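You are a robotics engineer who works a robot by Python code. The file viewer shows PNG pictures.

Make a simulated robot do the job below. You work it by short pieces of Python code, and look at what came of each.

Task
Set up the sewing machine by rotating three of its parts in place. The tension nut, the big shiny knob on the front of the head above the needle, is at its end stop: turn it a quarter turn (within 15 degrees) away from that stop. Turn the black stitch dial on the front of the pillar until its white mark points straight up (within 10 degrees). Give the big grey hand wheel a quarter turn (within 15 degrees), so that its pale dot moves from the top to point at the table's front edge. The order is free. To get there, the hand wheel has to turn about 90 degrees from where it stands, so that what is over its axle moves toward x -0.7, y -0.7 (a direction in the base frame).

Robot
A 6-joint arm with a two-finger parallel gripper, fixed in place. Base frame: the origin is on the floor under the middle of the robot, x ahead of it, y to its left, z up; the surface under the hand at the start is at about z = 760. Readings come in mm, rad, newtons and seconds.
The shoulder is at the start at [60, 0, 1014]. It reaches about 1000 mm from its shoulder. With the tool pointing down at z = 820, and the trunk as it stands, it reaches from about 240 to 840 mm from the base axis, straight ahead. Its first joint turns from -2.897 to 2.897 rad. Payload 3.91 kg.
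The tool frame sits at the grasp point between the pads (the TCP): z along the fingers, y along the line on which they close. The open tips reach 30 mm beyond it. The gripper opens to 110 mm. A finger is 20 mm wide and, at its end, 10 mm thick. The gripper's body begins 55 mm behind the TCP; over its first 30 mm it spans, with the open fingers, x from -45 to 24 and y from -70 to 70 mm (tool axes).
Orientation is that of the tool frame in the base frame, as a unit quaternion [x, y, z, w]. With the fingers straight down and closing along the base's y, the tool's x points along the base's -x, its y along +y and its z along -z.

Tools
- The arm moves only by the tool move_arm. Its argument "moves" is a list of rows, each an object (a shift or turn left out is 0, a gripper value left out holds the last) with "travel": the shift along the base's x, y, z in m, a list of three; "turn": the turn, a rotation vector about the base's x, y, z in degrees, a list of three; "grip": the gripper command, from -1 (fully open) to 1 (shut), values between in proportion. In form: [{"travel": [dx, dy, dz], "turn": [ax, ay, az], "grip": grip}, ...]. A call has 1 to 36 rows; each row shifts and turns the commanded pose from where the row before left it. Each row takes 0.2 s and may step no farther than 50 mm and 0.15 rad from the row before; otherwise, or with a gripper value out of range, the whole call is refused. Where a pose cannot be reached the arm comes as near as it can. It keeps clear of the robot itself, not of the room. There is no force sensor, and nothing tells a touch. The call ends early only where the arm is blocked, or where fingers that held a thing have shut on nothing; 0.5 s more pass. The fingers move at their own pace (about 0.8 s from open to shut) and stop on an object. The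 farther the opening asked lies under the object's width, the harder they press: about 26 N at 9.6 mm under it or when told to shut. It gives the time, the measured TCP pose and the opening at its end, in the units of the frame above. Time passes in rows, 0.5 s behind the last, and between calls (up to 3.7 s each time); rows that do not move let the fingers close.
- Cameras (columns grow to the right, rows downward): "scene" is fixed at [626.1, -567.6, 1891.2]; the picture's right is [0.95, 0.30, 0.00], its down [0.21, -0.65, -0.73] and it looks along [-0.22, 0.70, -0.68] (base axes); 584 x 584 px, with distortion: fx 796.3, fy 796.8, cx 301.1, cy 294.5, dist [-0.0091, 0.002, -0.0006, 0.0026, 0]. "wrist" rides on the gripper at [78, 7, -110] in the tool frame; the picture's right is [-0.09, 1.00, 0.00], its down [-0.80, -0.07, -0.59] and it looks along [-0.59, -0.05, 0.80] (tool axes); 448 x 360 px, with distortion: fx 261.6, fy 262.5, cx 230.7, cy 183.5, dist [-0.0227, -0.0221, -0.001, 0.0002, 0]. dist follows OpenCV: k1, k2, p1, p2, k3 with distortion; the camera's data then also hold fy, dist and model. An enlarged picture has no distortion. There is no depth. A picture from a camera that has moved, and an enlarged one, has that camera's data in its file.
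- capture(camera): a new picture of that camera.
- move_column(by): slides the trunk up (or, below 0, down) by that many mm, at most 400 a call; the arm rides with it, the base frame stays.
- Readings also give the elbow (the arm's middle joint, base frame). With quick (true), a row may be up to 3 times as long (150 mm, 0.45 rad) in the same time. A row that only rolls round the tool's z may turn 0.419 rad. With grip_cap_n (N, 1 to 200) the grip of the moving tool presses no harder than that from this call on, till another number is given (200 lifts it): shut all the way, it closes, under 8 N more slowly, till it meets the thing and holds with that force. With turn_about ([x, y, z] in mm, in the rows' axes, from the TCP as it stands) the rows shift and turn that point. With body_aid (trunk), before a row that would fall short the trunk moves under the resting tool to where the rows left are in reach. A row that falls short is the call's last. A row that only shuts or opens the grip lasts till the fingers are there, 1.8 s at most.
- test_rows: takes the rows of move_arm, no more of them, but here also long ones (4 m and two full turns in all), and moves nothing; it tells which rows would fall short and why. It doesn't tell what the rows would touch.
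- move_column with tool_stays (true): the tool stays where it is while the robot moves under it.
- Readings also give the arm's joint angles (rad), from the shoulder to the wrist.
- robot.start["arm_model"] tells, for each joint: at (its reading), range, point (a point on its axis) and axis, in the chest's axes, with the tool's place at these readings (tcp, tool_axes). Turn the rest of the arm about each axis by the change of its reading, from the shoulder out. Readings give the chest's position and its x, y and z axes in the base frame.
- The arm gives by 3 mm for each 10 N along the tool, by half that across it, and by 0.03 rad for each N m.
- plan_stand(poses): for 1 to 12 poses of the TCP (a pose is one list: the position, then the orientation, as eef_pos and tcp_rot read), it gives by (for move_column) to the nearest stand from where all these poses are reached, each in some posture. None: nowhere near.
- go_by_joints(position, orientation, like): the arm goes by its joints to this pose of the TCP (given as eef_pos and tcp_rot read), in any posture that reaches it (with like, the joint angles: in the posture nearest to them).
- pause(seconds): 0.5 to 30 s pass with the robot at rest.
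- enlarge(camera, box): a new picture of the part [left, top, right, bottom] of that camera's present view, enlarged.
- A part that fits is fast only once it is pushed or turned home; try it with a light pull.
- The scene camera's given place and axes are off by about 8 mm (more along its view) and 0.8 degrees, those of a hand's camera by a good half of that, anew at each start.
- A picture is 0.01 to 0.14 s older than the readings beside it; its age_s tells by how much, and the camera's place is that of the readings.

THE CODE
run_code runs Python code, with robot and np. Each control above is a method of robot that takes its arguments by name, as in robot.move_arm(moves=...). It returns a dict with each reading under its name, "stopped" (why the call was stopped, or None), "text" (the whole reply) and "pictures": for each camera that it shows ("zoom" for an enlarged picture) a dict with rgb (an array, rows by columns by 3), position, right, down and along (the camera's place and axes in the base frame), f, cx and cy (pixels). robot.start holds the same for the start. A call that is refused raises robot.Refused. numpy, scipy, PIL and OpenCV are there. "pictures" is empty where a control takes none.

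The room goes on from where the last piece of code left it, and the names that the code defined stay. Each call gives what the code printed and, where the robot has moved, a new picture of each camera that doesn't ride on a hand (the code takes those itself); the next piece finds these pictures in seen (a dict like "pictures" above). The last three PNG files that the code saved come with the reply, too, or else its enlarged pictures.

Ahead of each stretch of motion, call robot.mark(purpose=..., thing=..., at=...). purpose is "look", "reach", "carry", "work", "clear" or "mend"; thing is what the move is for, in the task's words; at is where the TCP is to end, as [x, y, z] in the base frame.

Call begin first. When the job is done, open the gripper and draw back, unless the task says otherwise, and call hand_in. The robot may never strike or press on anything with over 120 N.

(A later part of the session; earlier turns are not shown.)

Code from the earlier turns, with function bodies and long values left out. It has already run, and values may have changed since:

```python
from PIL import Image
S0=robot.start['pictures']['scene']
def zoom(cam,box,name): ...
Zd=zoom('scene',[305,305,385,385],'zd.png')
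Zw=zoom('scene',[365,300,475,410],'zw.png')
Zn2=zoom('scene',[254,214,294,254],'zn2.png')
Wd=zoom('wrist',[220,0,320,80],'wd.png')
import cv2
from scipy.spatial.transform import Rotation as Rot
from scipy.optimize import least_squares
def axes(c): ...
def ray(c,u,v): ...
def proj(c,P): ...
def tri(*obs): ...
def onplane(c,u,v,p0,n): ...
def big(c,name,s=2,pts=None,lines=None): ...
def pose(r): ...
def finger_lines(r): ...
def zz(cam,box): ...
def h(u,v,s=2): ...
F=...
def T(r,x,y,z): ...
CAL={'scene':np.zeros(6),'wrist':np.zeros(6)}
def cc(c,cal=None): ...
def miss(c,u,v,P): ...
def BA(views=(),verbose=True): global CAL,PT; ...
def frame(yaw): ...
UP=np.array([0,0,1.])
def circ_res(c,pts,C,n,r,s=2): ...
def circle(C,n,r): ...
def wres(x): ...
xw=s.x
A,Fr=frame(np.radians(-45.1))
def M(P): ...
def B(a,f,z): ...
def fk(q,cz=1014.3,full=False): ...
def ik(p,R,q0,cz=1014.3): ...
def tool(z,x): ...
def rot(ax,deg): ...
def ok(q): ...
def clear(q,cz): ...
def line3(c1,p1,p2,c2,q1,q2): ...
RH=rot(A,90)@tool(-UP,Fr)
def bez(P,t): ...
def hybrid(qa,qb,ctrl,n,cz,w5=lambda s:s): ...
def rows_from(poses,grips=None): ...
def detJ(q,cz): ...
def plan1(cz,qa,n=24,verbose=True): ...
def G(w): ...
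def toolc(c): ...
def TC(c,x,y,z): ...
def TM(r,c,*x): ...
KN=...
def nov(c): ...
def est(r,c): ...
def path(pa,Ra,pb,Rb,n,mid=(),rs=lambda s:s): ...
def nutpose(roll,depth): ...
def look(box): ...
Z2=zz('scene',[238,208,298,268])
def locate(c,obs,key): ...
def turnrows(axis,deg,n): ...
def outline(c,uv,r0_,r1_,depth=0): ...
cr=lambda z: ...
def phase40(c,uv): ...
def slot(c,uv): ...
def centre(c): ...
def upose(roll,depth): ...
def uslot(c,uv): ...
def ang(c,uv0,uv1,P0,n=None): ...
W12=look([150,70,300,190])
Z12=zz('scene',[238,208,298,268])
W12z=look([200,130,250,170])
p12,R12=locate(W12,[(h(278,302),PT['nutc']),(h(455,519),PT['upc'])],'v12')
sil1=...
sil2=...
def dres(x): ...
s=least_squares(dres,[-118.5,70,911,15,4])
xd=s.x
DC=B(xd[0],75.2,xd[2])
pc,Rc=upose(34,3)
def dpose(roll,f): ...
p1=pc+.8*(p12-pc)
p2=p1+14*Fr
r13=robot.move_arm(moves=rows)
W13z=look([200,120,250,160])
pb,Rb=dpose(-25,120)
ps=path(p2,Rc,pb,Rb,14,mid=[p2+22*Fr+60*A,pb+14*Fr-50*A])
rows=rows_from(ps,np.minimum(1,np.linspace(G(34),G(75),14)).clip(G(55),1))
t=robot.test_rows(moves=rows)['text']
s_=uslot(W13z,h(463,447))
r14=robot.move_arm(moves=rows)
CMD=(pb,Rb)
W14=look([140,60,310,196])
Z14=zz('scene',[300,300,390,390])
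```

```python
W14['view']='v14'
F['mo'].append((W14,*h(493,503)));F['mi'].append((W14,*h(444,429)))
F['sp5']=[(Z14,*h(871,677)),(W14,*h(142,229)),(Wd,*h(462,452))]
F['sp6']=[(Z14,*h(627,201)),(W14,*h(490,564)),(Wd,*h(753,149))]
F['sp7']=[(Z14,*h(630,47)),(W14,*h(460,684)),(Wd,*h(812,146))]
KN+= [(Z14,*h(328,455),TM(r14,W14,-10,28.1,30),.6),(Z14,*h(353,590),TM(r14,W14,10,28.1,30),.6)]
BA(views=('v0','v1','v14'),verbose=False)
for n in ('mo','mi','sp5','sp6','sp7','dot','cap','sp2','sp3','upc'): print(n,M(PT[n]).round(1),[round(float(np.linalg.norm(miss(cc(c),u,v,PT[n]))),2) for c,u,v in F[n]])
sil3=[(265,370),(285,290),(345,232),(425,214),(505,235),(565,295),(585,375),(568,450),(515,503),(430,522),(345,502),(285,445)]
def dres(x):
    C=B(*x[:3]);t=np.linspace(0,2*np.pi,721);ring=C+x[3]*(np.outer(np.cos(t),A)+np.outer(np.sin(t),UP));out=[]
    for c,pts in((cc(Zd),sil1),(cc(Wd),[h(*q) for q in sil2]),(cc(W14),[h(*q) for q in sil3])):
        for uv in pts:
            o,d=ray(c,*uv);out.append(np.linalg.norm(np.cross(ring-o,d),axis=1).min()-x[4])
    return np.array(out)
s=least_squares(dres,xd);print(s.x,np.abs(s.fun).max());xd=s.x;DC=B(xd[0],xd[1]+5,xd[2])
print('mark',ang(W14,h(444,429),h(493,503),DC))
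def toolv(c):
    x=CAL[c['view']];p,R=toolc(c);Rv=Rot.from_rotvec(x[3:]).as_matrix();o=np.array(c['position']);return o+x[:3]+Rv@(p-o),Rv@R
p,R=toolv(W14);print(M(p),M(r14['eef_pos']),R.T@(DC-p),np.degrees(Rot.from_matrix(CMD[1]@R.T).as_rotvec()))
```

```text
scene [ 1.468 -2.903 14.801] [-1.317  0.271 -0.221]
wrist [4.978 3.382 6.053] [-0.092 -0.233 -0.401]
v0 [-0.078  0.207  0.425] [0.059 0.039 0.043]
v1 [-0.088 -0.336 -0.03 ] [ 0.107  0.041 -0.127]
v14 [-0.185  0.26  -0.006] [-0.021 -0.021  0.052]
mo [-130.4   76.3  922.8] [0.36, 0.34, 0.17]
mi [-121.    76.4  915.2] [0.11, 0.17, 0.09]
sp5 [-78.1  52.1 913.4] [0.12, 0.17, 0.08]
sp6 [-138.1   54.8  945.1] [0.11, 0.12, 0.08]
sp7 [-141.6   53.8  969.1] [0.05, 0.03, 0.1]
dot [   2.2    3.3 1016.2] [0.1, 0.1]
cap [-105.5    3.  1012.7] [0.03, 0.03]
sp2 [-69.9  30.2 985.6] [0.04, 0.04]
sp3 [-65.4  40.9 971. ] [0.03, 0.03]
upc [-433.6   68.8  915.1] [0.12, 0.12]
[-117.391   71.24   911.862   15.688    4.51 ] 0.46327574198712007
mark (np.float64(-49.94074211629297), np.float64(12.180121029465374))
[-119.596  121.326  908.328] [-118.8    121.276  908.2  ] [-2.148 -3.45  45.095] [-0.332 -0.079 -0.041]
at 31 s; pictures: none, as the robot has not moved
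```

```python
pb,Rb=dpose(-25,92.5)
ps=path(p,R,pb,Rb,4,mid=[pb+14*Fr])
robot.mark(purpose='reach',thing='stitch dial',at=[float(x) for x in pb])
r15=robot.move_arm(moves=rows_from(ps,[G(55),G(55),G(50),G(50)])+[{'grip':G(50)},{'grip':1}],grip_cap_n=14);print(r15['grip_width'],M(r15['eef_pos']),M(pb))
if 36<r15['grip_width']<43:
    robot.mark(purpose='work',thing='stitch dial',at=[float(x) for x in pb])
    r16=robot.move_arm(moves=turnrows(-Fr,50,7));print(r16['text']);print(M(r16['eef_pos']));CMD=dpose(25,92.5)
W16=look([140,90,310,226]);Z16=zz('scene',[300,300,390,390])
big(cc(W16),'a.png',2,pts=[DC,DC+UP*18]);big(cc(Z16),'b.png',2)
```

```text
39.7 [-116.097   90.37   912.5  ] [-117.391   92.5    911.862]
t: 35.1
eef_pos: [416.4, 297.7, 912.5]
tcp_rot: [-0.124, 0.698, 0.405, 0.577]
grip_width: 39.6
joint angles: [-0.876, 0.571, 0.0, 2.25, 0.094, -1.248, 0.407]
elbow: [182.3, 147.8, 1274.0]
joints allow a turn about the tool's z of: [2.618, -3.316]
trunk travel left (down, up): [-299.0, 241.0]
chest position: [1.2, 1.5, 884.7]
chest axes: [[1.0, 0.0, -0.0005], [0.0, 1.0, -0.001], [0.0005, 0.001, 1.0]]
[-115.601   90.44   912.5  ]
at 35 s; pictures: scene, a.png, b.png
```

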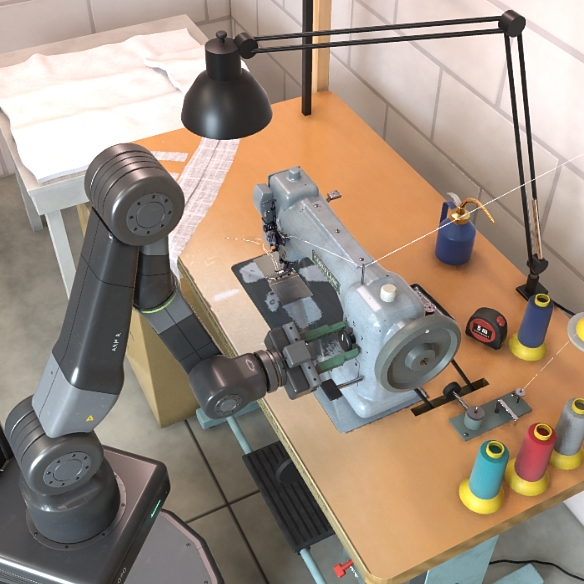

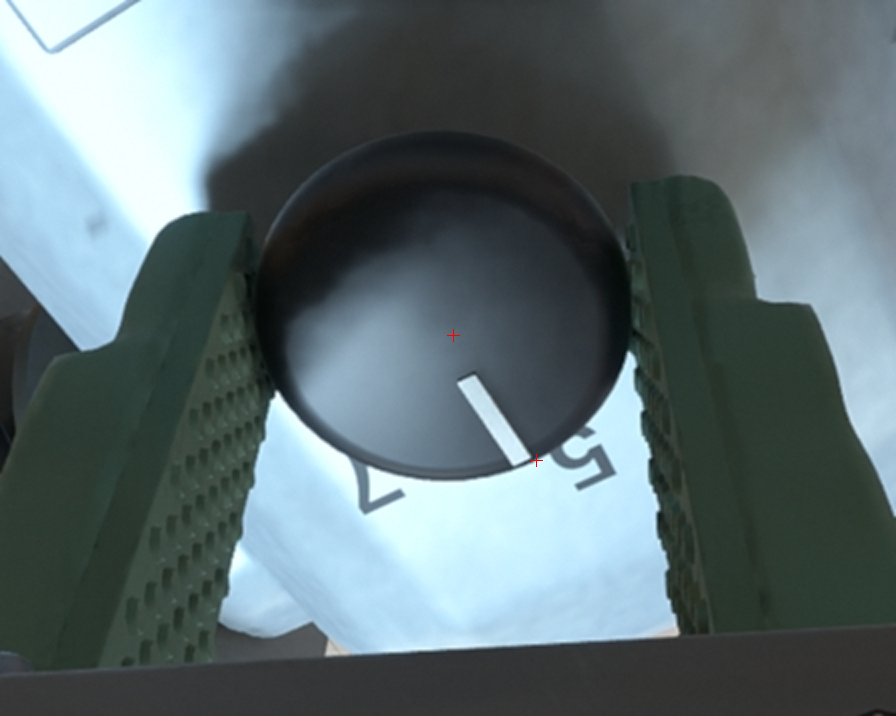

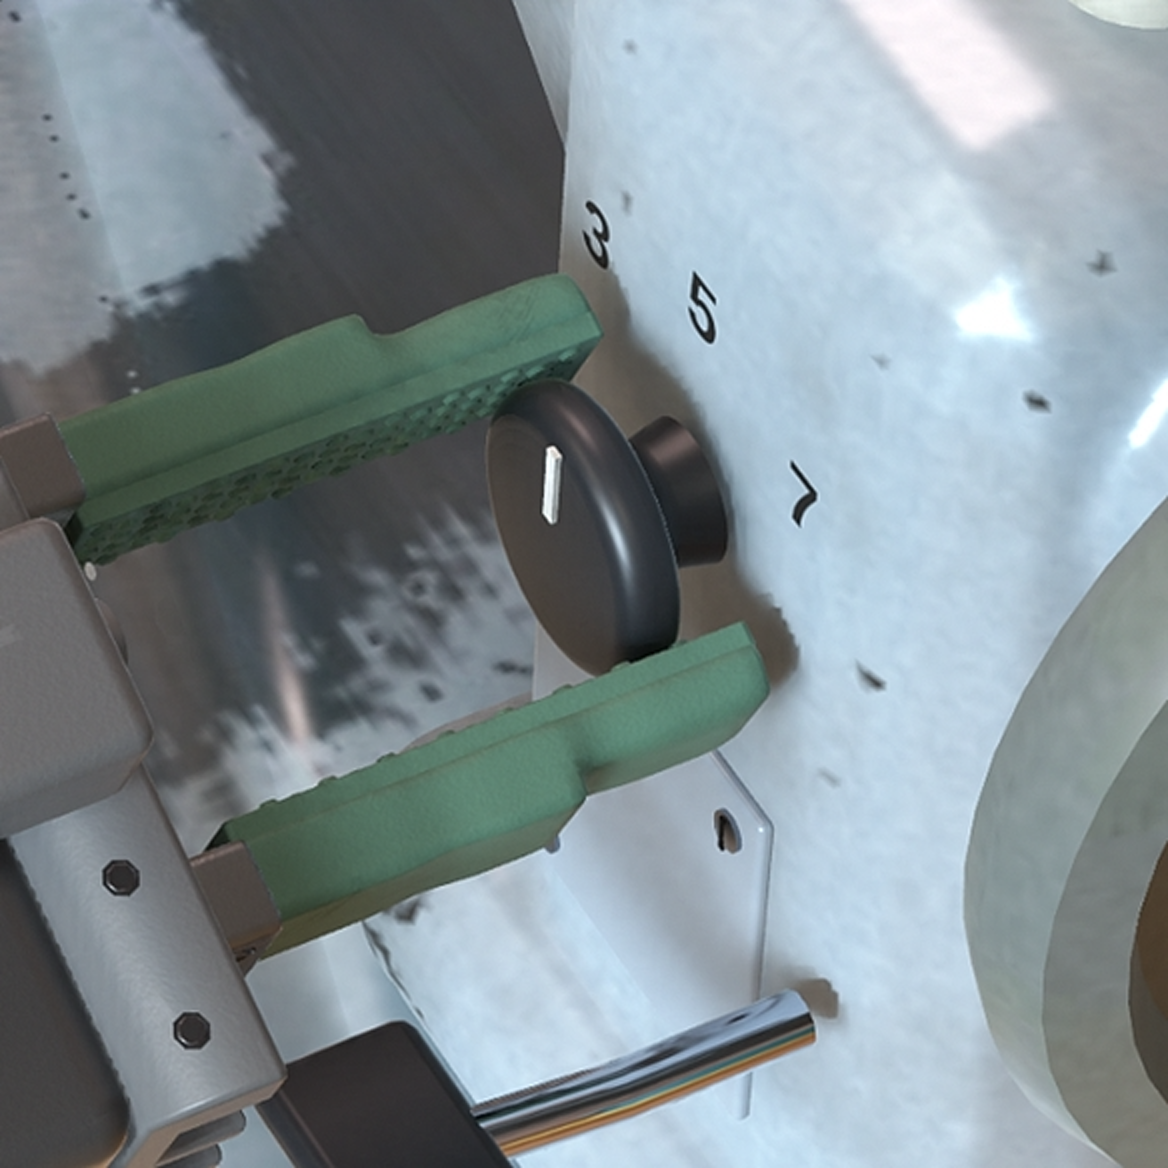

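```python
print('mark',ang(W16,h(467,380),h(523,463),DC),ang(Z16,h(547,519),h(551,451),DC))
s=least_squares(wres,xw,x_scale=[1,1,1,.01]+[1]*9);xw=s.x;print(M(xw[:3]),np.degrees(xw[3]),xw[4:],s.fun.std())
WF=xw[:3].copy();WM=WF-A*xw[8]/2
d=PT['dot']-WF;print('dot angle',np.degrees(np.arctan2(d@Fr,d[2])))
cz=r16['chest position'][2]
PHI,TAU=14,-3
def wpose(th,back=0):
    R0=rot(A,TAU)@tool(-UP,Fr);tip=rot(A,PHI)@UP*54;Rw=rot(A,th)
    return WM+Rw@(tip-(30+back)*R0[:,2]),Rw@R0
q=np.array([-.639,.6,0,.9,0,1.6,-.14])
qpre,e=ik(*wpose(0,38),q,cz);print('pre',qpre,ok(qpre),clear(qpre,cz),M(wpose(0,38)[0]))
for th in np.arange(0,91,7.5):
    q,e=ik(*wpose(th),q,cz);print(th,q.round(2),ok(q),round(detJ(q,cz),4),clear(q,cz))
pd_,Rd_=dpose(25,116)
qa,e=ik(pd_,Rd_,r16['joint angles'],cz)
qs=hybrid(qa,qpre,[pd_,B(-105,160,960),B(-20,110,1120),wpose(0,38)[0]],22,cz)
ps=[fk(q,cz) for q in qs];qf=qa
for q,(p,R) in zip(qs,ps):
    qf,e=ik(p,R,qf,cz)
    print(M(p).round(),q.round(2),np.abs(qf-q).max().round(2),'tips',M(p+R@[0,37,30]).round(),M(p+R@[0,-37,30]).round(),'cam',M(p+R@[100,7,-110]).round(),clear(q,cz))
rows=rows_from(ps);print(max(np.linalg.norm(r['travel']) for r in rows),max(np.linalg.norm(r['turn']) for r in rows))
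print(robot.test_rows(moves=rows_from([CMD,(pd_,Rd_)])+rows)['text'])
```

```text
mark (np.float64(-0.011087015466014429), np.float64(12.192504237001625)) (np.float64(-0.24507266599093078), np.float64(12.619475994876508))
[  1.08    1.972 950.109] -45.06967990529899 [73.686 64.569  1.392 22.034 20.11  74.485  4.035 39.319 44.988] 0.6369957176093624
dot angle 1.188101357045879
pre [-0.636  0.611  0.     0.8   -0.008  1.784 -0.149] True (174, 116, 30) [  -8.975   11.477 1070.412]
0.0 [-0.64  0.61  0.    0.91 -0.01  1.68 -0.15] True 0.0813 (154, 116, 28)
7.5 [-0.63  0.52  0.    1.05  0.01  1.5  -0.16] True 0.0803 (180, 126, 38)
15.0 [-0.61  0.44  0.    1.18  0.04  1.32 -0.18] True 0.0749 (204, 133, 48)
22.5 [-0.6   0.37  0.    1.3   0.07  1.14 -0.2 ] True 0.0661 (224, 139, 60)
30.0 [-0.59  0.31  0.    1.42  0.11  0.96 -0.24] True 0.0551 (241, 145, 72)
37.5 [-0.57  0.26  0.    1.53  0.17  0.77 -0.3 ] True 0.0433 (254, 149, 83)
45.0 [-0.55  0.22  0.    1.63  0.28  0.6  -0.41] True 0.0318 (263, 153, 92)
52.5 [-0.52  0.2   0.    1.7   0.49  0.44 -0.62] True 0.0224 (270, 157, 100)
60.0 [-0.45  0.2   0.    1.74  0.89  0.36 -1.04] True 0.0174 (278, 162, 107)
67.5 [-0.33  0.22  0.    1.79  1.45  0.41 -1.65] True 0.0183 (287, 167, 115)
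75.0 [-0.22  0.28  0.    1.87  1.9   0.57 -2.15] True 0.0224 (296, 171, 123)
82.5 [-0.16  0.36  0.    1.94  2.17  0.78 -2.47] True 0.0269 (305, 176, 132)
90.0 [-0.13  0.47  0.    2.    2.33  1.01 -2.67] True 0.031 (315, 181, 141)
[-117.  116.  912.] [-0.89  0.57  0.    2.31  0.11 -1.31  0.41] 0.0 tips [-151.   86.  927.] [-84.  86. 896.] cam [-166.  226.  824.] (322, 156, 156)
[-116.  119.  916.] [-0.89  0.52  0.    2.32  0.11 -1.23  0.39] 0.0 tips [-150.   89.  930.] [-83.  90. 899.] cam [-164.  232.  831.] (324, 156, 155)
[-115.  123.  921.] [-0.88  0.46  0.    2.32  0.11 -1.13  0.38] 0.0 tips [-149.   92.  934.] [-81.  94. 904.] cam [-161.  239.  841.] (323, 154, 154)
[-112.  126.  928.] [-0.87  0.39  0.    2.31  0.1  -1.02  0.36] 0.0 tips [-146.   95.  939.] [-78.  98. 910.] cam [-157.  245.  852.] (322, 153, 153)
[-109.  129.  937.] [-0.86  0.32  0.    2.3   0.1  -0.89  0.33] 0.0 tips [-143.   97.  945.] [-74. 101. 918.] cam [-153.  252.  865.] (320, 150, 151)
[-105.  131.  947.] [-0.84  0.25  0.    2.28  0.09 -0.75  0.31] 0.0 tips [-139.   99.  954.] [-70. 104. 928.] cam [-147.  257.  880.] (318, 147, 149)
[-99. 132. 958.] [-0.83  0.18  0.    2.25  0.09 -0.61  0.28] 0.0 tips [-134.  100.  963.] [-64. 106. 939.] cam [-140.  261.  896.] (315, 143, 146)
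[-93. 132. 971.] [-0.8   0.11  0.    2.21  0.08 -0.45  0.25] 0.0 tips [-128.   99.  973.] [-58. 107. 951.] cam [-133.  264.  915.] (312, 139, 144)
[-86. 130. 985.] [-0.78  0.06  0.    2.15  0.07 -0.28  0.22] 0.0 tips [-121.   98.  984.] [-50. 107. 965.] cam [-125.  266.  936.] (309, 136, 141)
[-79. 127. 999.] [-0.76  0.03  0.    2.09  0.07 -0.11  0.19] 0.0 tips [-114.   95.  995.] [-42. 105. 978.] cam [-116.  266.  959.] (305, 133, 139)
[ -71.  123. 1014.] [-0.73  0.01  0.    2.01  0.06  0.06  0.16] 0.0 tips [-106.   91. 1007.] [-34. 102. 992.] cam [-106.  264.  983.] (302, 132, 137)
[ -63.  117. 1028.] [-0.71  0.    0.    1.92  0.05  0.24  0.13] 0.0 tips [ -97.   86. 1017.] [ -25.   98. 1005.] cam [ -97.  261. 1008.] (300, 131, 135)
[ -54.  110. 1041.] [-0.69  0.02  0.    1.82  0.05  0.41  0.1 ] 0.0 tips [ -89.   81. 1026.] [ -17.   93. 1018.] cam [ -87.  255. 1034.] (297, 132, 133)
[ -47.  101. 1052.] [-0.67  0.05  0.    1.71  0.04  0.59  0.07] 0.0 tips [ -81.   74. 1035.] [  -8.   86. 1028.] cam [ -77.  247. 1060.] (296, 134, 129)
[ -39.   92. 1062.] [-0.66  0.1   0.    1.6   0.03  0.76  0.04] 0.0 tips [ -74.   67. 1041.] [  -1.   79. 1037.] cam [ -67.  236. 1084.] (293, 136, 122)
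[ -32.   82. 1070.] [-0.65  0.15  0.    1.49  0.03  0.92  0.01] 0.0 tips [ -67.   60. 1046.] [   6.   70. 1044.] cam [ -58.  223. 1107.] (287, 136, 113)
[ -26.   71. 1075.] [-0.64  0.22  0.    1.37  0.02  1.08 -0.02] 0.0 tips [ -62.   53. 1049.] [  12.   62. 1048.] cam [ -50.  208. 1128.] (277, 135, 103)
[ -21.   60. 1079.] [-0.64  0.29  0.    1.26  0.01  1.23 -0.05] 0.0 tips [ -57.   45. 1051.] [  17.   52. 1051.] cam [ -42.  191. 1145.] (263, 133, 90)
[ -17.   48. 1080.] [-0.64  0.36  0.    1.15  0.01  1.37 -0.07] 0.0 tips [ -53.   38. 1050.] [  21.   43. 1051.] cam [ -35.  173. 1160.] (247, 130, 77)
[ -14.   38. 1079.] [-0.63  0.43  0.    1.05  0.    1.49 -0.1 ] 0.0 tips [ -50.   31. 1049.] [  24.   35. 1050.] cam [ -28.  154. 1170.] (228, 127, 64)
[ -12.   28. 1077.] [-0.63  0.5   0.    0.95 -0.    1.61 -0.12] 0.0 tips [ -48.   24. 1047.] [  26.   27. 1047.] cam [ -23.  136. 1178.] (209, 124, 51)
[ -10.   19. 1074.] [-0.64  0.56  0.    0.87 -0.    1.7  -0.13] 0.0 tips [ -47.   18. 1044.] [  27.   19. 1044.] cam [ -19.  120. 1183.] (190, 120, 39)
[  -9.   11. 1070.] [-0.64  0.61  0.    0.8  -0.01  1.78 -0.15] 0.0 tips [ -46.   13. 1040.] [  28.   13. 1040.] cam [ -16.  106. 1185.] (174, 116, 30)
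0.01723222610961777 6.342290739834415
every row is in reach
at 35 s; pictures: scene
```

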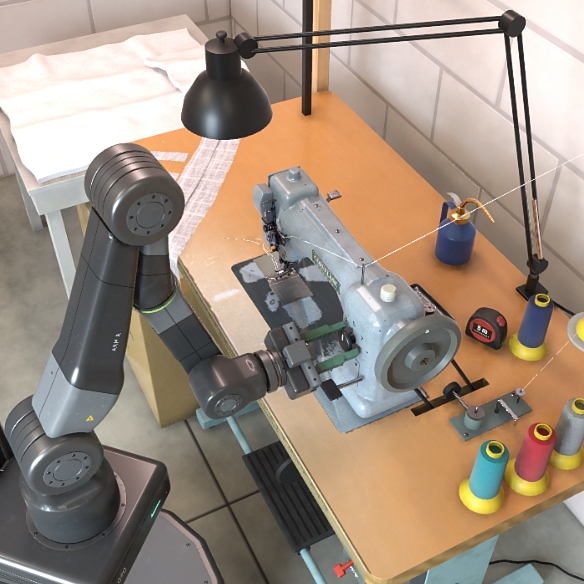

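```python
robot.mark(purpose='clear',thing='stitch dial',at=[float(x) for x in pd_])
r17=robot.move_arm(moves=[{'grip':G(54)}]+rows_from(path(*CMD,pd_,Rd_,2),[G(54)]*2));print(r17['stopped'],r17['grip_width'],M(r17['eef_pos']))
qs=hybrid(qa,qpre,[pd_,B(-105,160,960),B(-20,110,1120),wpose(0,38)[0]],18,cz);ps=[fk(q,cz) for q in qs]
rows=rows_from(ps,np.linspace(G(54),G(38),18))
t=robot.test_rows(moves=rows)['text'];print(t)
if r17['stopped'] is None and 'every row is in reach' in t:
    robot.mark(purpose='reach',thing='hand wheel',at=[float(x) for x in wpose(0)[0]])
    r18=robot.move_arm(moves=rows);print(r18['text']);print(M(r18['eef_pos']),M(ps[-1][0]));CMD=ps[-1]
    W18=look([110,20,360,220]);Z18=zz('scene',[325,255,475,405])
    WL=[circle(WF,A,xw[5]),circle(WF-A*xw[10],A,xw[4]),circle(WF-A*xw[8],A,xw[9]),circle(WF-A*xw[11],A,xw[12])]
    big(cc(W18),'a.png',2,lines=WL);big(cc(Z18),'b.png',2,lines=finger_lines(r18))
```

```text
None 53.4 [-115.841  115.048  915.   ]
every row is in reach
t: 42.1
eef_pos: [550.2, 278.6, 1070.2]
tcp_rot: [-0.382, 0.924, -0.009, -0.026]
grip_width: 38.5
joint angles: [-0.634, 0.609, 0.0, 0.792, -0.005, 1.792, -0.15]
elbow: [225.7, 123.6, 1266.0]
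joints allow a turn about the tool's z of: [3.142, -2.793]
trunk travel left (down, up): [-299.0, 241.0]
chest position: [1.4, 0.2, 884.5]
chest axes: [[1.0, 0.0, -0.001], [0.0, 1.0, -0.0011], [0.001, 0.0011, 1.0]]
[  -7.627    9.146 1070.2  ] [  -8.975   11.477 1070.412]
at 42 s; pictures: scene, a.png, b.png
```

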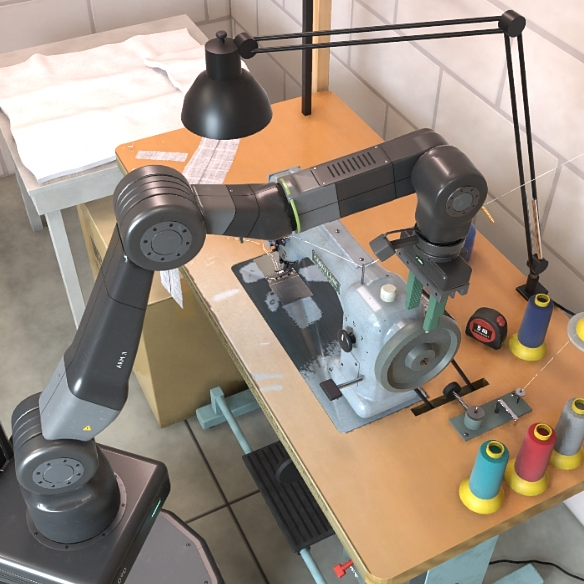

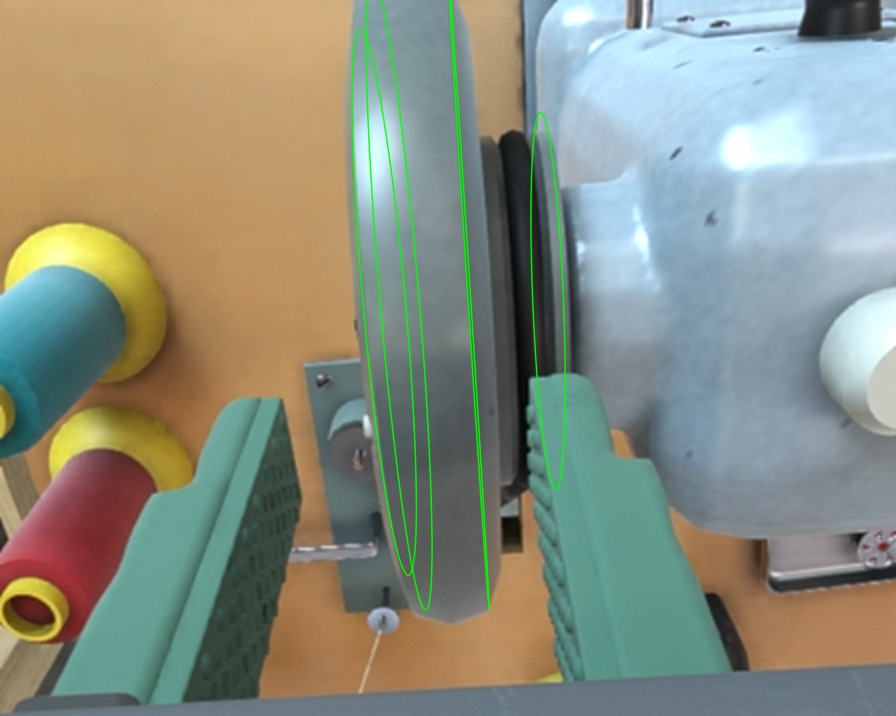

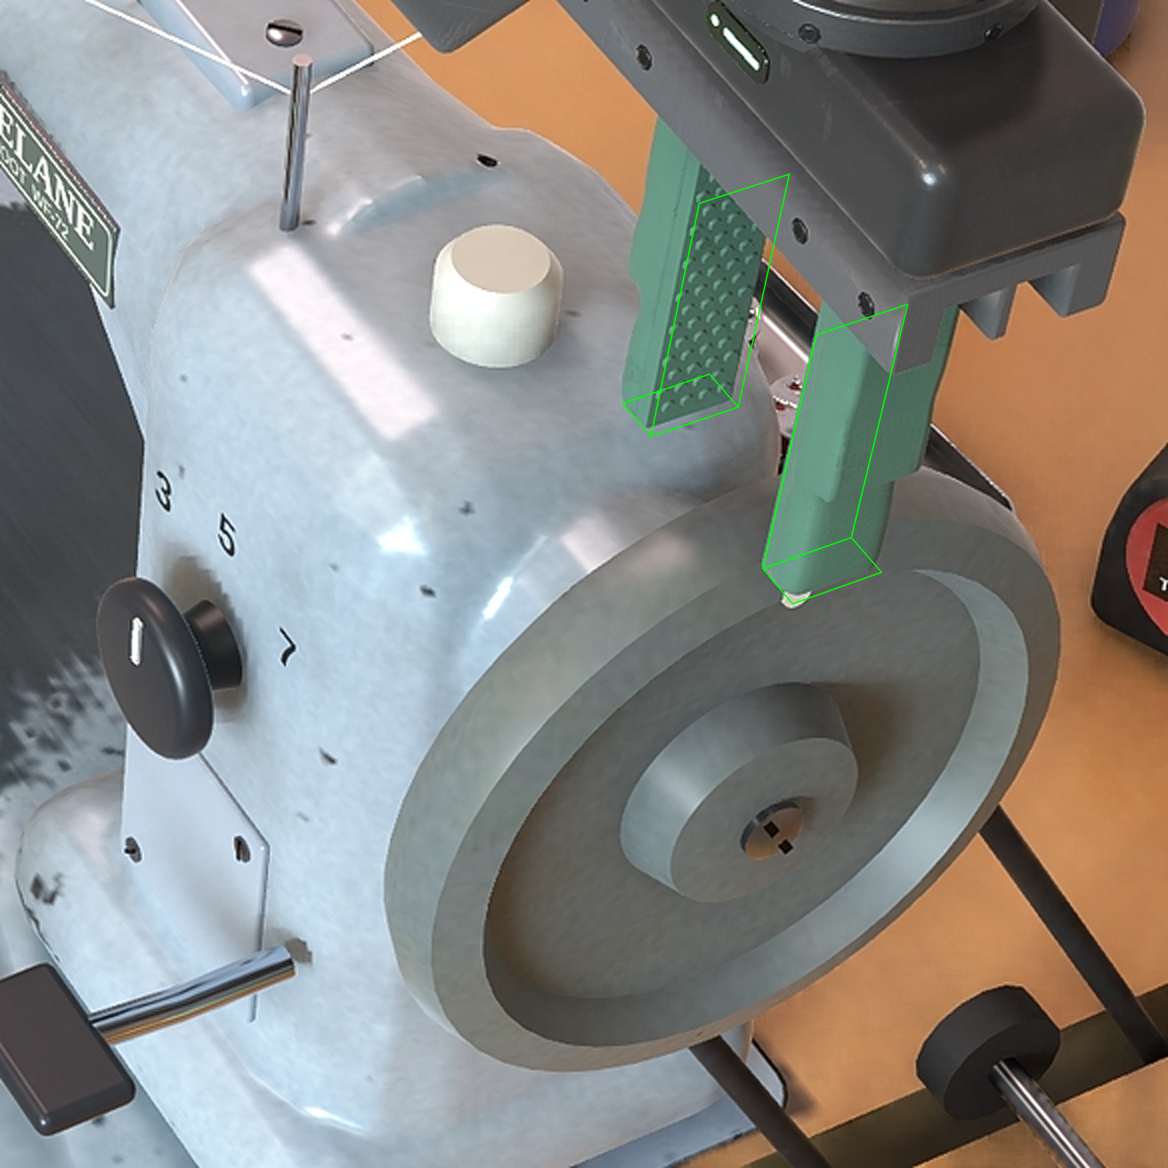

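```python
p,R=est(r18,W18);print(M(p),M(toolc(W18)[0]))
print('inner face',M(onplane(cc(W18),*h(490,400),[0,0,1015],UP)),'outer face',M(onplane(cc(W18),*h(367,400),[0,0,1015],UP)))
WM=WF-A*12
pb,Rb=wpose(0)
ps=path(p,R,pb,Rb,5,mid=[pb+UP*26])
arc=[wpose(t) for t in np.linspace(0,89,28)]
t=robot.test_rows(moves=rows_from(ps)+rows_from(arc))['text'];print(t)
if 'every row is in reach' in t:
    r19=robot.move_arm(moves=rows_from(ps,[G(38)]*5)+[{'grip':G(38)},{'grip':1}],grip_cap_n=24);print(r19['text']);print(M(r19['eef_pos']),M(pb))
    W19=look([110,20,360,220]);Z19=zz('scene',[325,265,475,415])
    big(cc(W19),'a.png',2);big(cc(Z19),'b.png',2,lines=finger_lines(r19))
```

```text
[  -7.571    8.914 1071.259] [  -7.515    8.682 1072.317]
inner face [ -21.669    5.662 1015.   ] outer face [   2.07     7.578 1015.   ]
every row is in reach
t: 44.2
eef_pos: [543.7, 276.5, 1032.3]
tcp_rot: [-0.382, 0.924, -0.013, -0.026]
grip_width: 25.7
joint angles: [-0.641, 0.597, 0.0, 0.92, -0.012, 1.677, -0.145]
elbow: [220.6, 119.1, 1267.9]
joints allow a turn about the tool's z of: [3.142, -2.793]
trunk travel left (down, up): [-299.0, 241.0]
chest position: [1.4, 0.1, 884.5]
chest axes: [[1.0, -0.0001, -0.0011], [0.0001, 1.0, -0.001], [0.0011, 0.001, 1.0]]
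[ -10.727   15.233 1032.3  ] [ -10.92    13.466 1032.464]
at 44 s; pictures: scene, a.png, b.png
```

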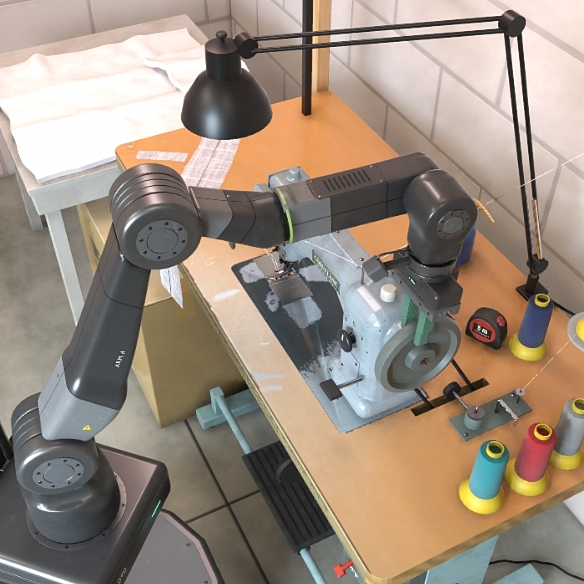

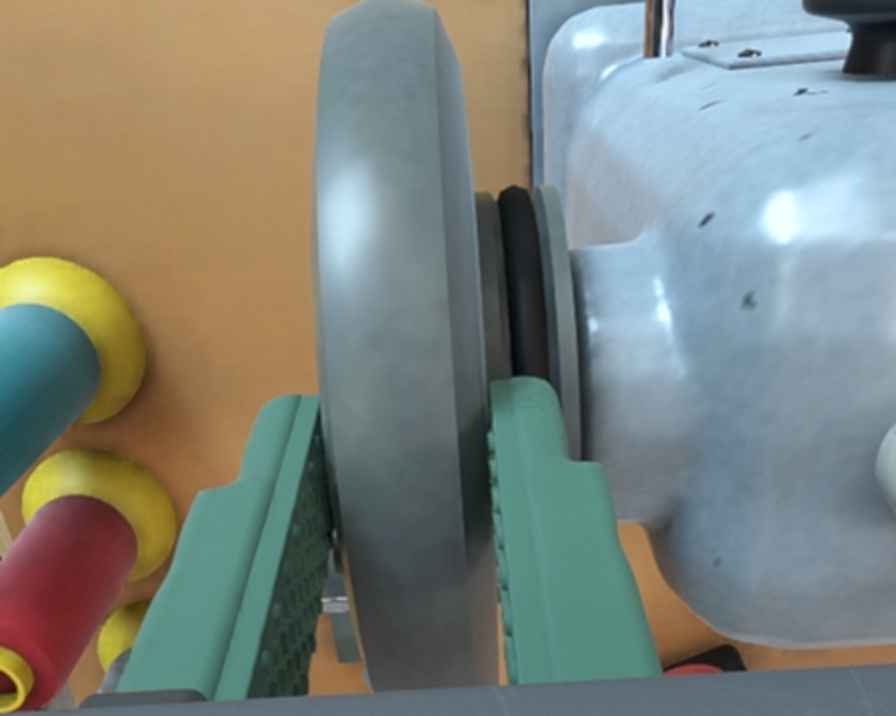

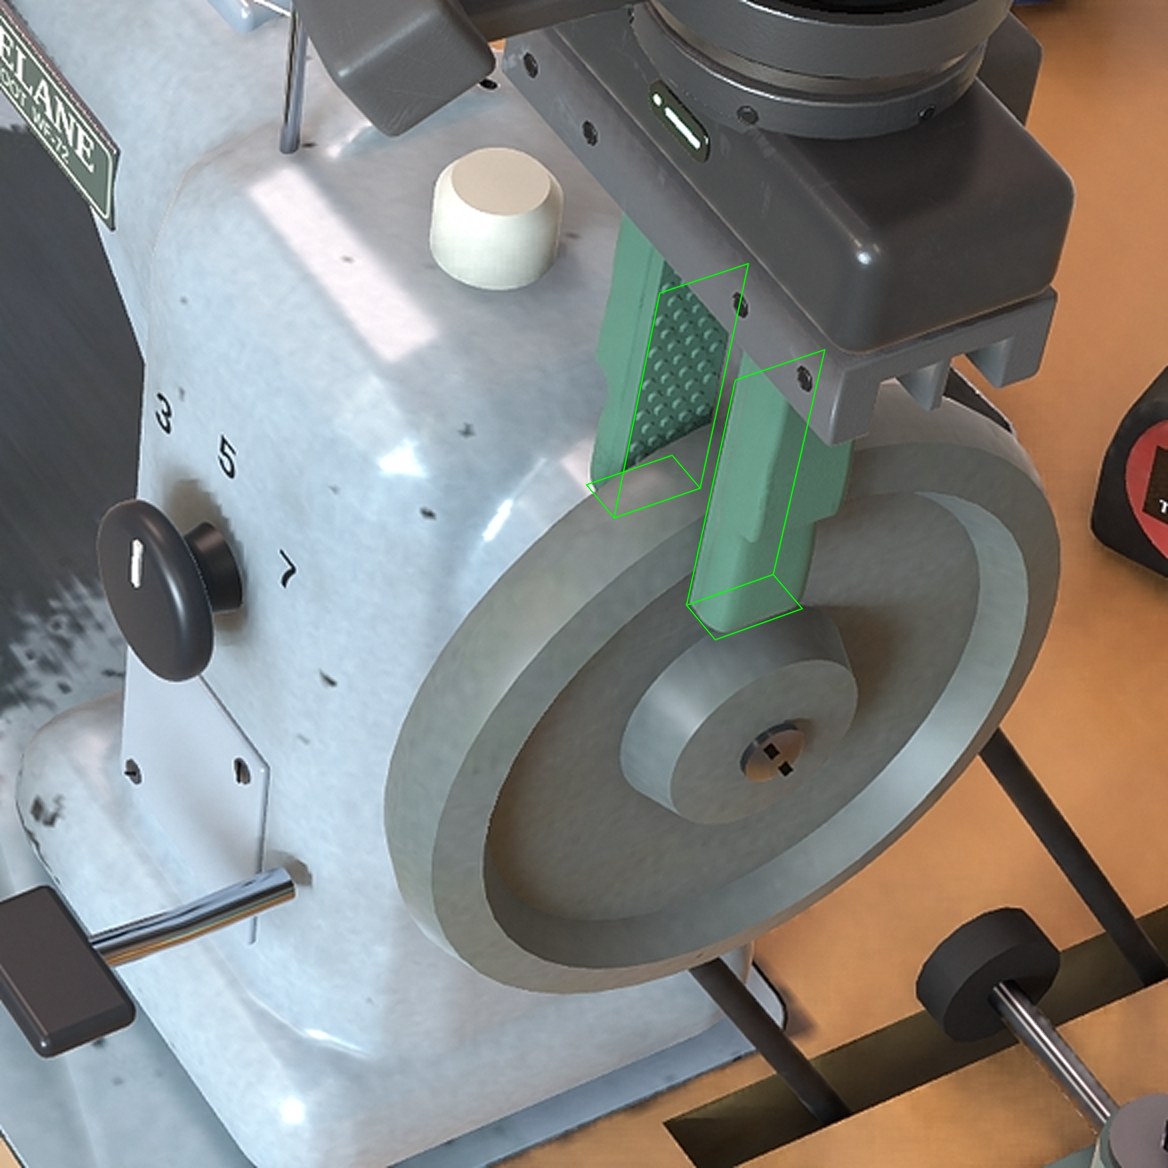

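```python
ths=np.linspace(0,89.5,90);q=np.array(r19['joint angles']);Qs=[]
for t in ths: q,e=ik(*wpose(t),q,cz);Qs.append(q)
cost=np.concatenate([[0],np.cumsum(np.maximum(np.abs(np.diff(Qs,axis=0)).max(1),.028))])
tt=np.interp(np.linspace(0,cost[-1],29),cost,ths);tt=np.concatenate([[0,tt[1]*.4],tt[1:]]);print(tt.round(1))
rows=rows_from([wpose(t) for t in tt])
t=robot.test_rows(moves=rows)['text'];print(t)
if 'every row is in reach' in t:
    robot.mark(purpose='work',thing='hand wheel',at=[float(x) for x in wpose(89.5)[0]])
    r20=robot.move_arm(moves=rows);print(r20['text']);print(M(r20['eef_pos']),M(wpose(89.5)[0]))
    W20=look([110,20,360,220]);Z20=zz('scene',[325,285,475,435])
    big(cc(W20),'a.png',2);big(cc(Z20),'b.png',2,pts=[WF+A*1.2+Fr*66])
```

```text
[ 0.   1.8  4.6  9.1 13.7 18.3 22.8 27.4 32.  36.6 41.1 45.7 50.2 53.6
 56.2 58.3 60.1 61.7 63.3 64.8 66.3 67.8 69.5 71.3 73.2 75.5 78.2 81.4
 85.4 89.5]
every row is in reach
t: 50.4
eef_pos: [494.9, 227.7, 942.2]
tcp_rot: [-0.278, 0.67, 0.264, 0.636]
grip_width: 25.3
joint angles: [-0.127, 0.456, 0.0, 1.997, 2.325, 0.998, -2.66]
elbow: [204.9, 16.7, 1293.8]
joints allow a turn about the tool's z of: [5.585, -0.349]
trunk travel left (down, up): [-299.0, 241.0]
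chest position: [1.1, -0.2, 884.6]
chest axes: [[1.0, 0.0002, -0.0008], [-0.0002, 1.0, -0.0005], [0.0008, 0.0005, 1.0]]
[-10.607  84.247 942.2  ] [-10.92   84.424 939.334]
at 50 s; pictures: scene, a.png, b.png
```

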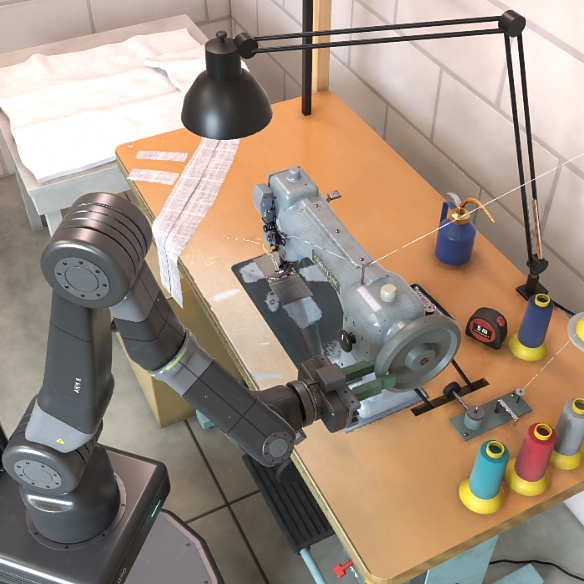

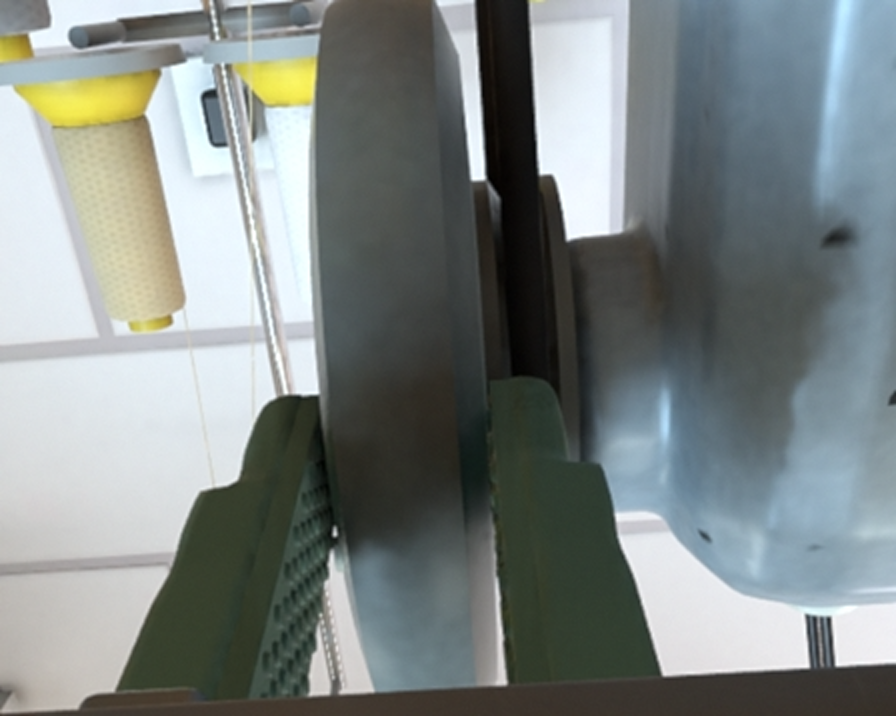

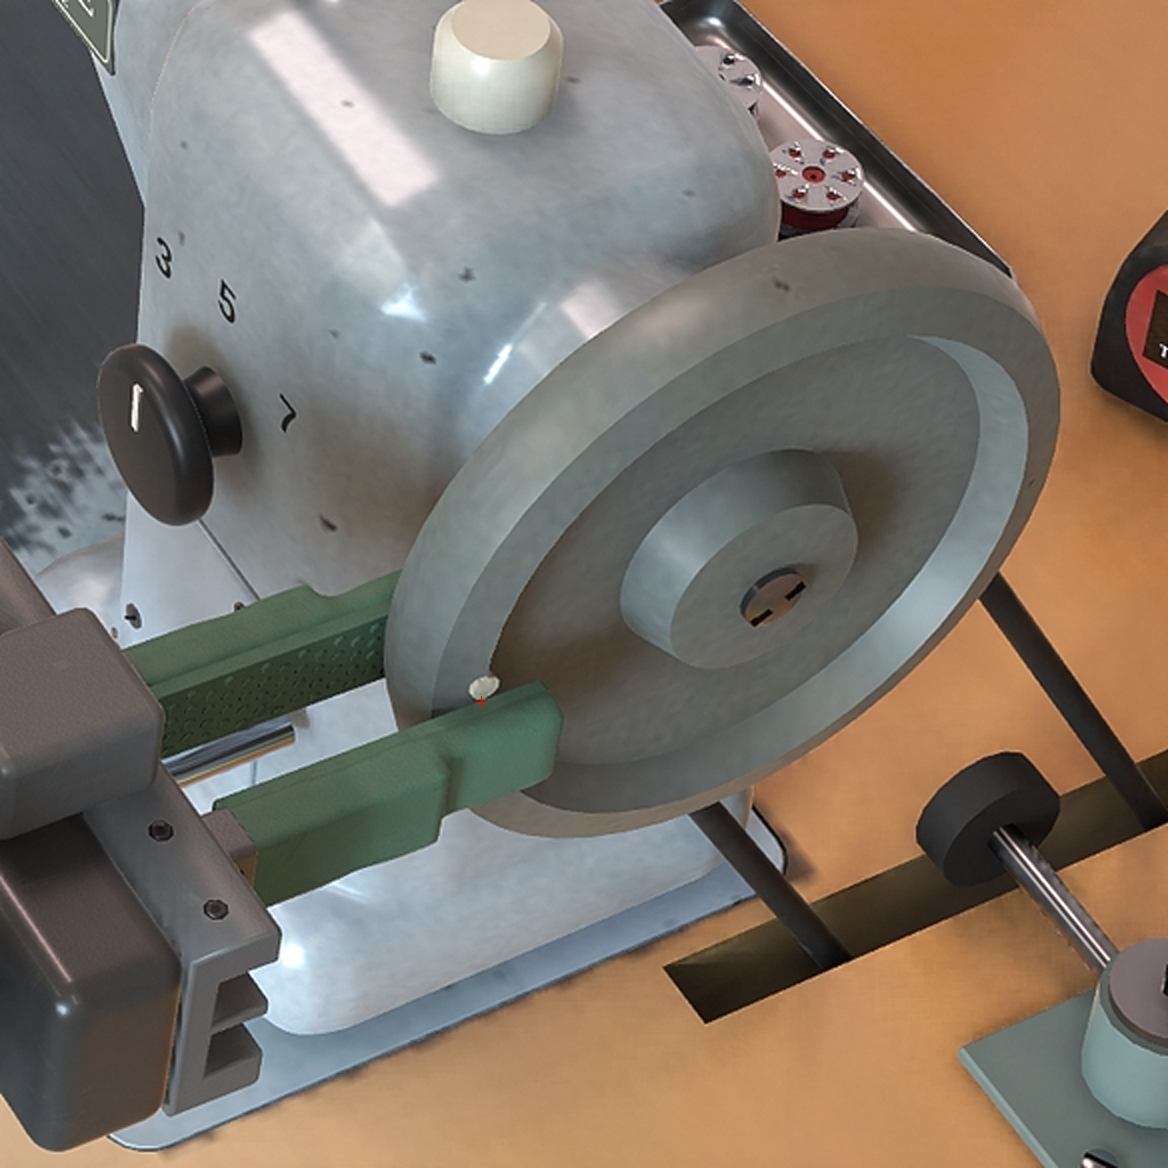

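```python
def dot(c,uv):
    d=onplane(cc(c),*uv,WF+A*1.2,A)-WF;return np.degrees(np.arctan2(d@Fr,d[2])),np.linalg.norm(d)
print(dot(Z20,h(484,688)),dot(Zw,h(661,333)))
pa,Ra=wpose(89.5);pb=pa+Fr*85+UP*25
rows=[{'grip':G(42)}]+rows_from(path(pa,Ra,pb,Ra,7,mid=[pa+Fr*50]),[G(42),G(42),G(46),G(65),G(90),-1,-1])
t=robot.test_rows(moves=rows)['text'];print(t)
if 'every row is in reach' in t:
    robot.mark(purpose='clear',thing='hand wheel',at=[float(x) for x in pb])
    r21=robot.move_arm(moves=rows);print(r21['text']);print(M(r21['eef_pos']))
    Z21=zz('scene',[315,285,465,435]);big(cc(Z21),'a.png',2)
    Z22=zz('scene',[254,214,294,254]);Image.fromarray(np.hstack([Zn2['rgb'],Z22['rgb']])).save('b.png')
```

```text
(np.float64(86.47972360135849), np.float64(65.80561402454728)) (np.float64(1.3579038774055674), np.float64(66.21024854598124))
every row is in reach
t: 52.7
eef_pos: [432.1, 167.5, 964.2]
tcp_rot: [-0.275, 0.675, 0.261, 0.633]
grip_width: 110.1
joint angles: [0.049, 0.251, 0.0, 2.142, 2.122, 1.04, -2.519]
elbow: [119.5, -3.0, 1314.7]
joints allow a turn about the tool's z of: [5.411, -0.349]
trunk travel left (down, up): [-299.0, 241.0]
chest position: [-0.9, -0.6, 884.3]
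chest axes: [[1.0, 0.0, -0.0003], [0.0, 1.0, -0.0001], [0.0003, 0.0001, 1.0]]
[-12.293 171.224 964.2  ]
at 53 s; pictures: scene, a.png, b.png
```

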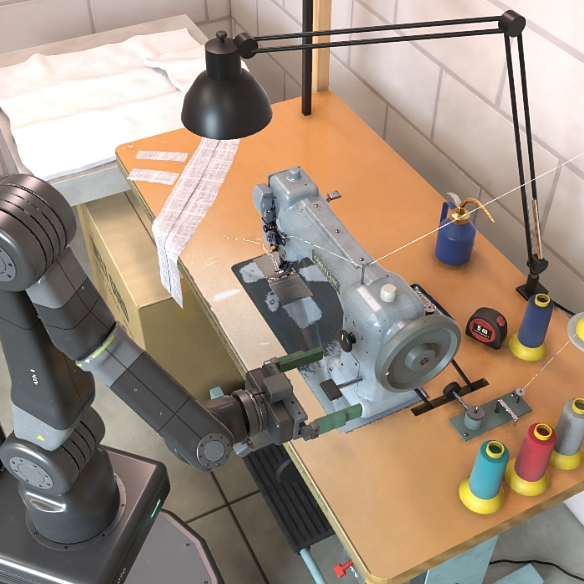

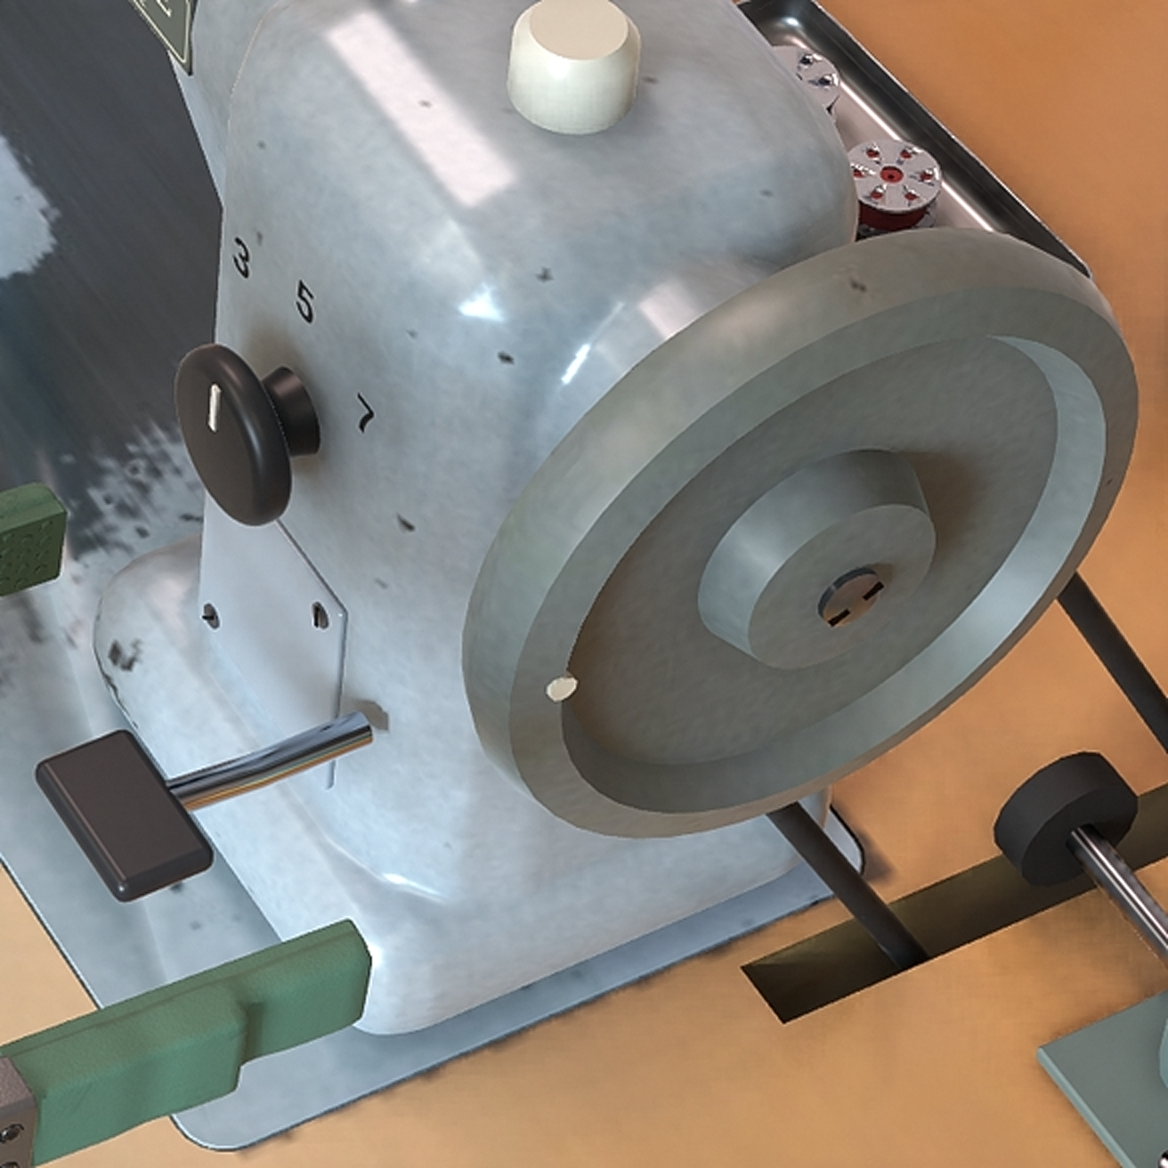

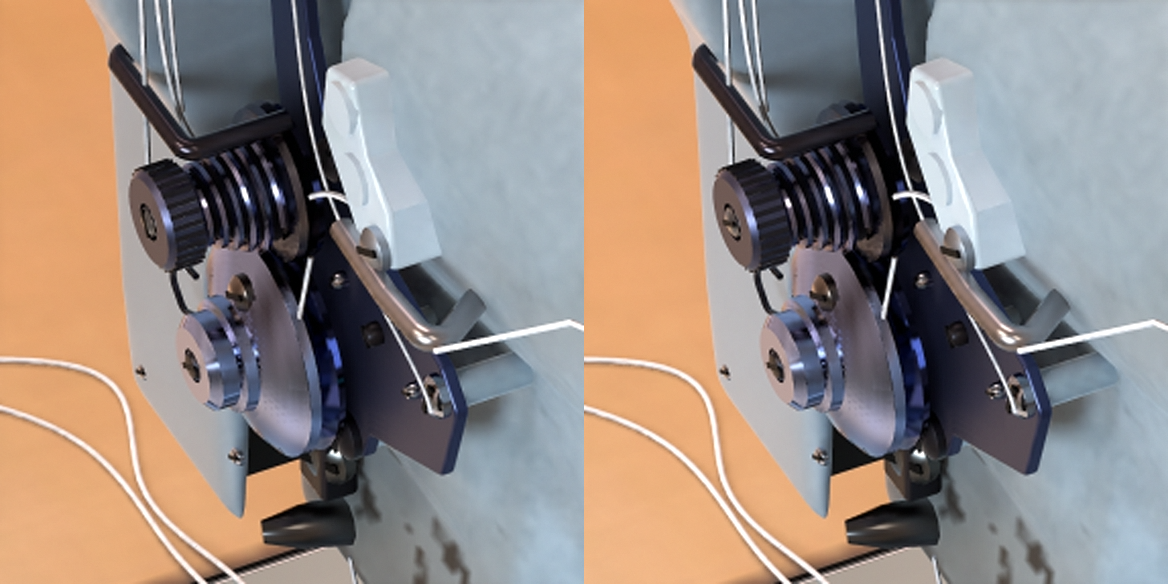

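```python
print('wheel',dot(Z21,h(562,688)),'dial',ang(Z21,h(211.5,428),h(214,387),DC))
Z23=zz('scene',[238,208,298,268])
cr=lambda z:cv2.resize(z['rgb'][160:245,235:305],None,fx=6,fy=6,interpolation=cv2.INTER_CUBIC)
Image.fromarray(np.hstack([cr(Z2),cr(Z12),cr(Z23)])).save('a.png')
Image.fromarray(np.hstack([S0['rgb'],robot.capture(camera='scene')['pictures']['scene']['rgb']])).save('b.png')
```

```text
wheel (np.float64(86.49971349709648), np.float64(65.75599770299067)) dial (np.float64(-0.08101067090099152), np.float64(12.708928228453122))
at 53 s; pictures: a.png, b.png
```

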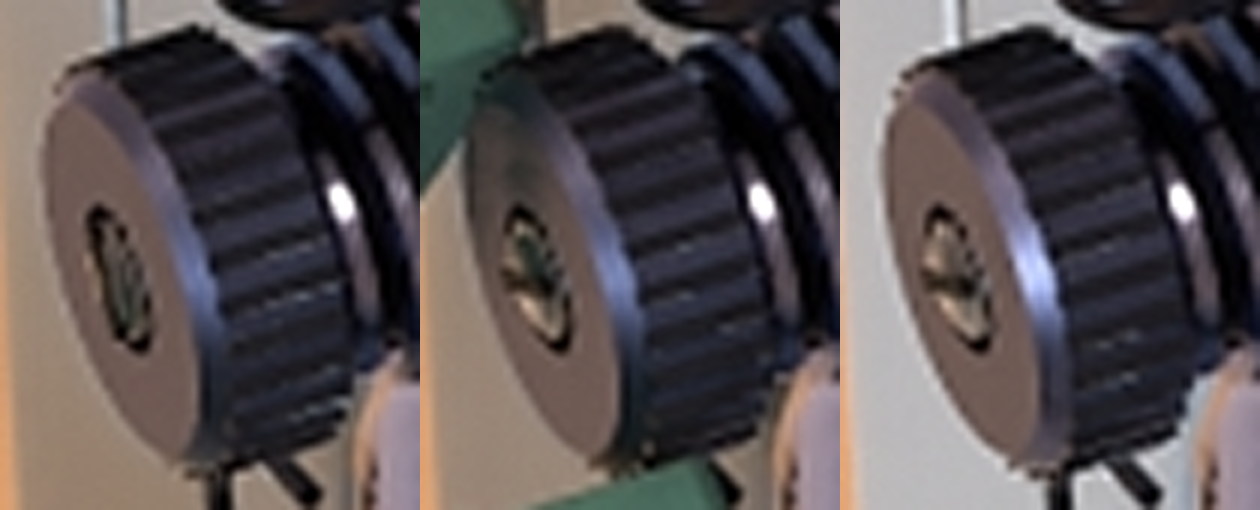

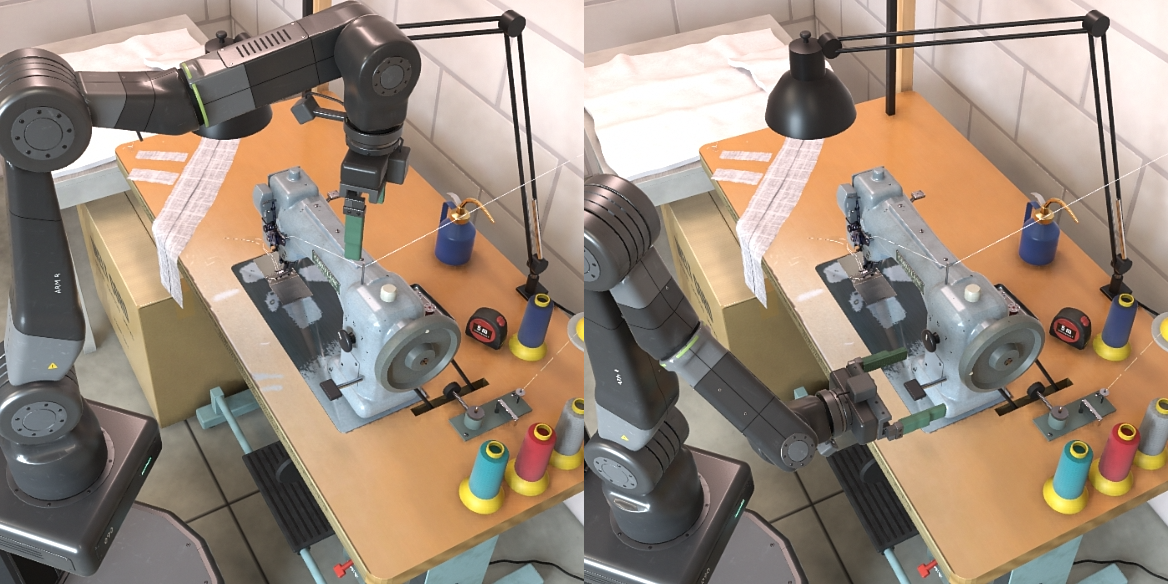

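Request:
hand_in()

```text
Handed in.
```

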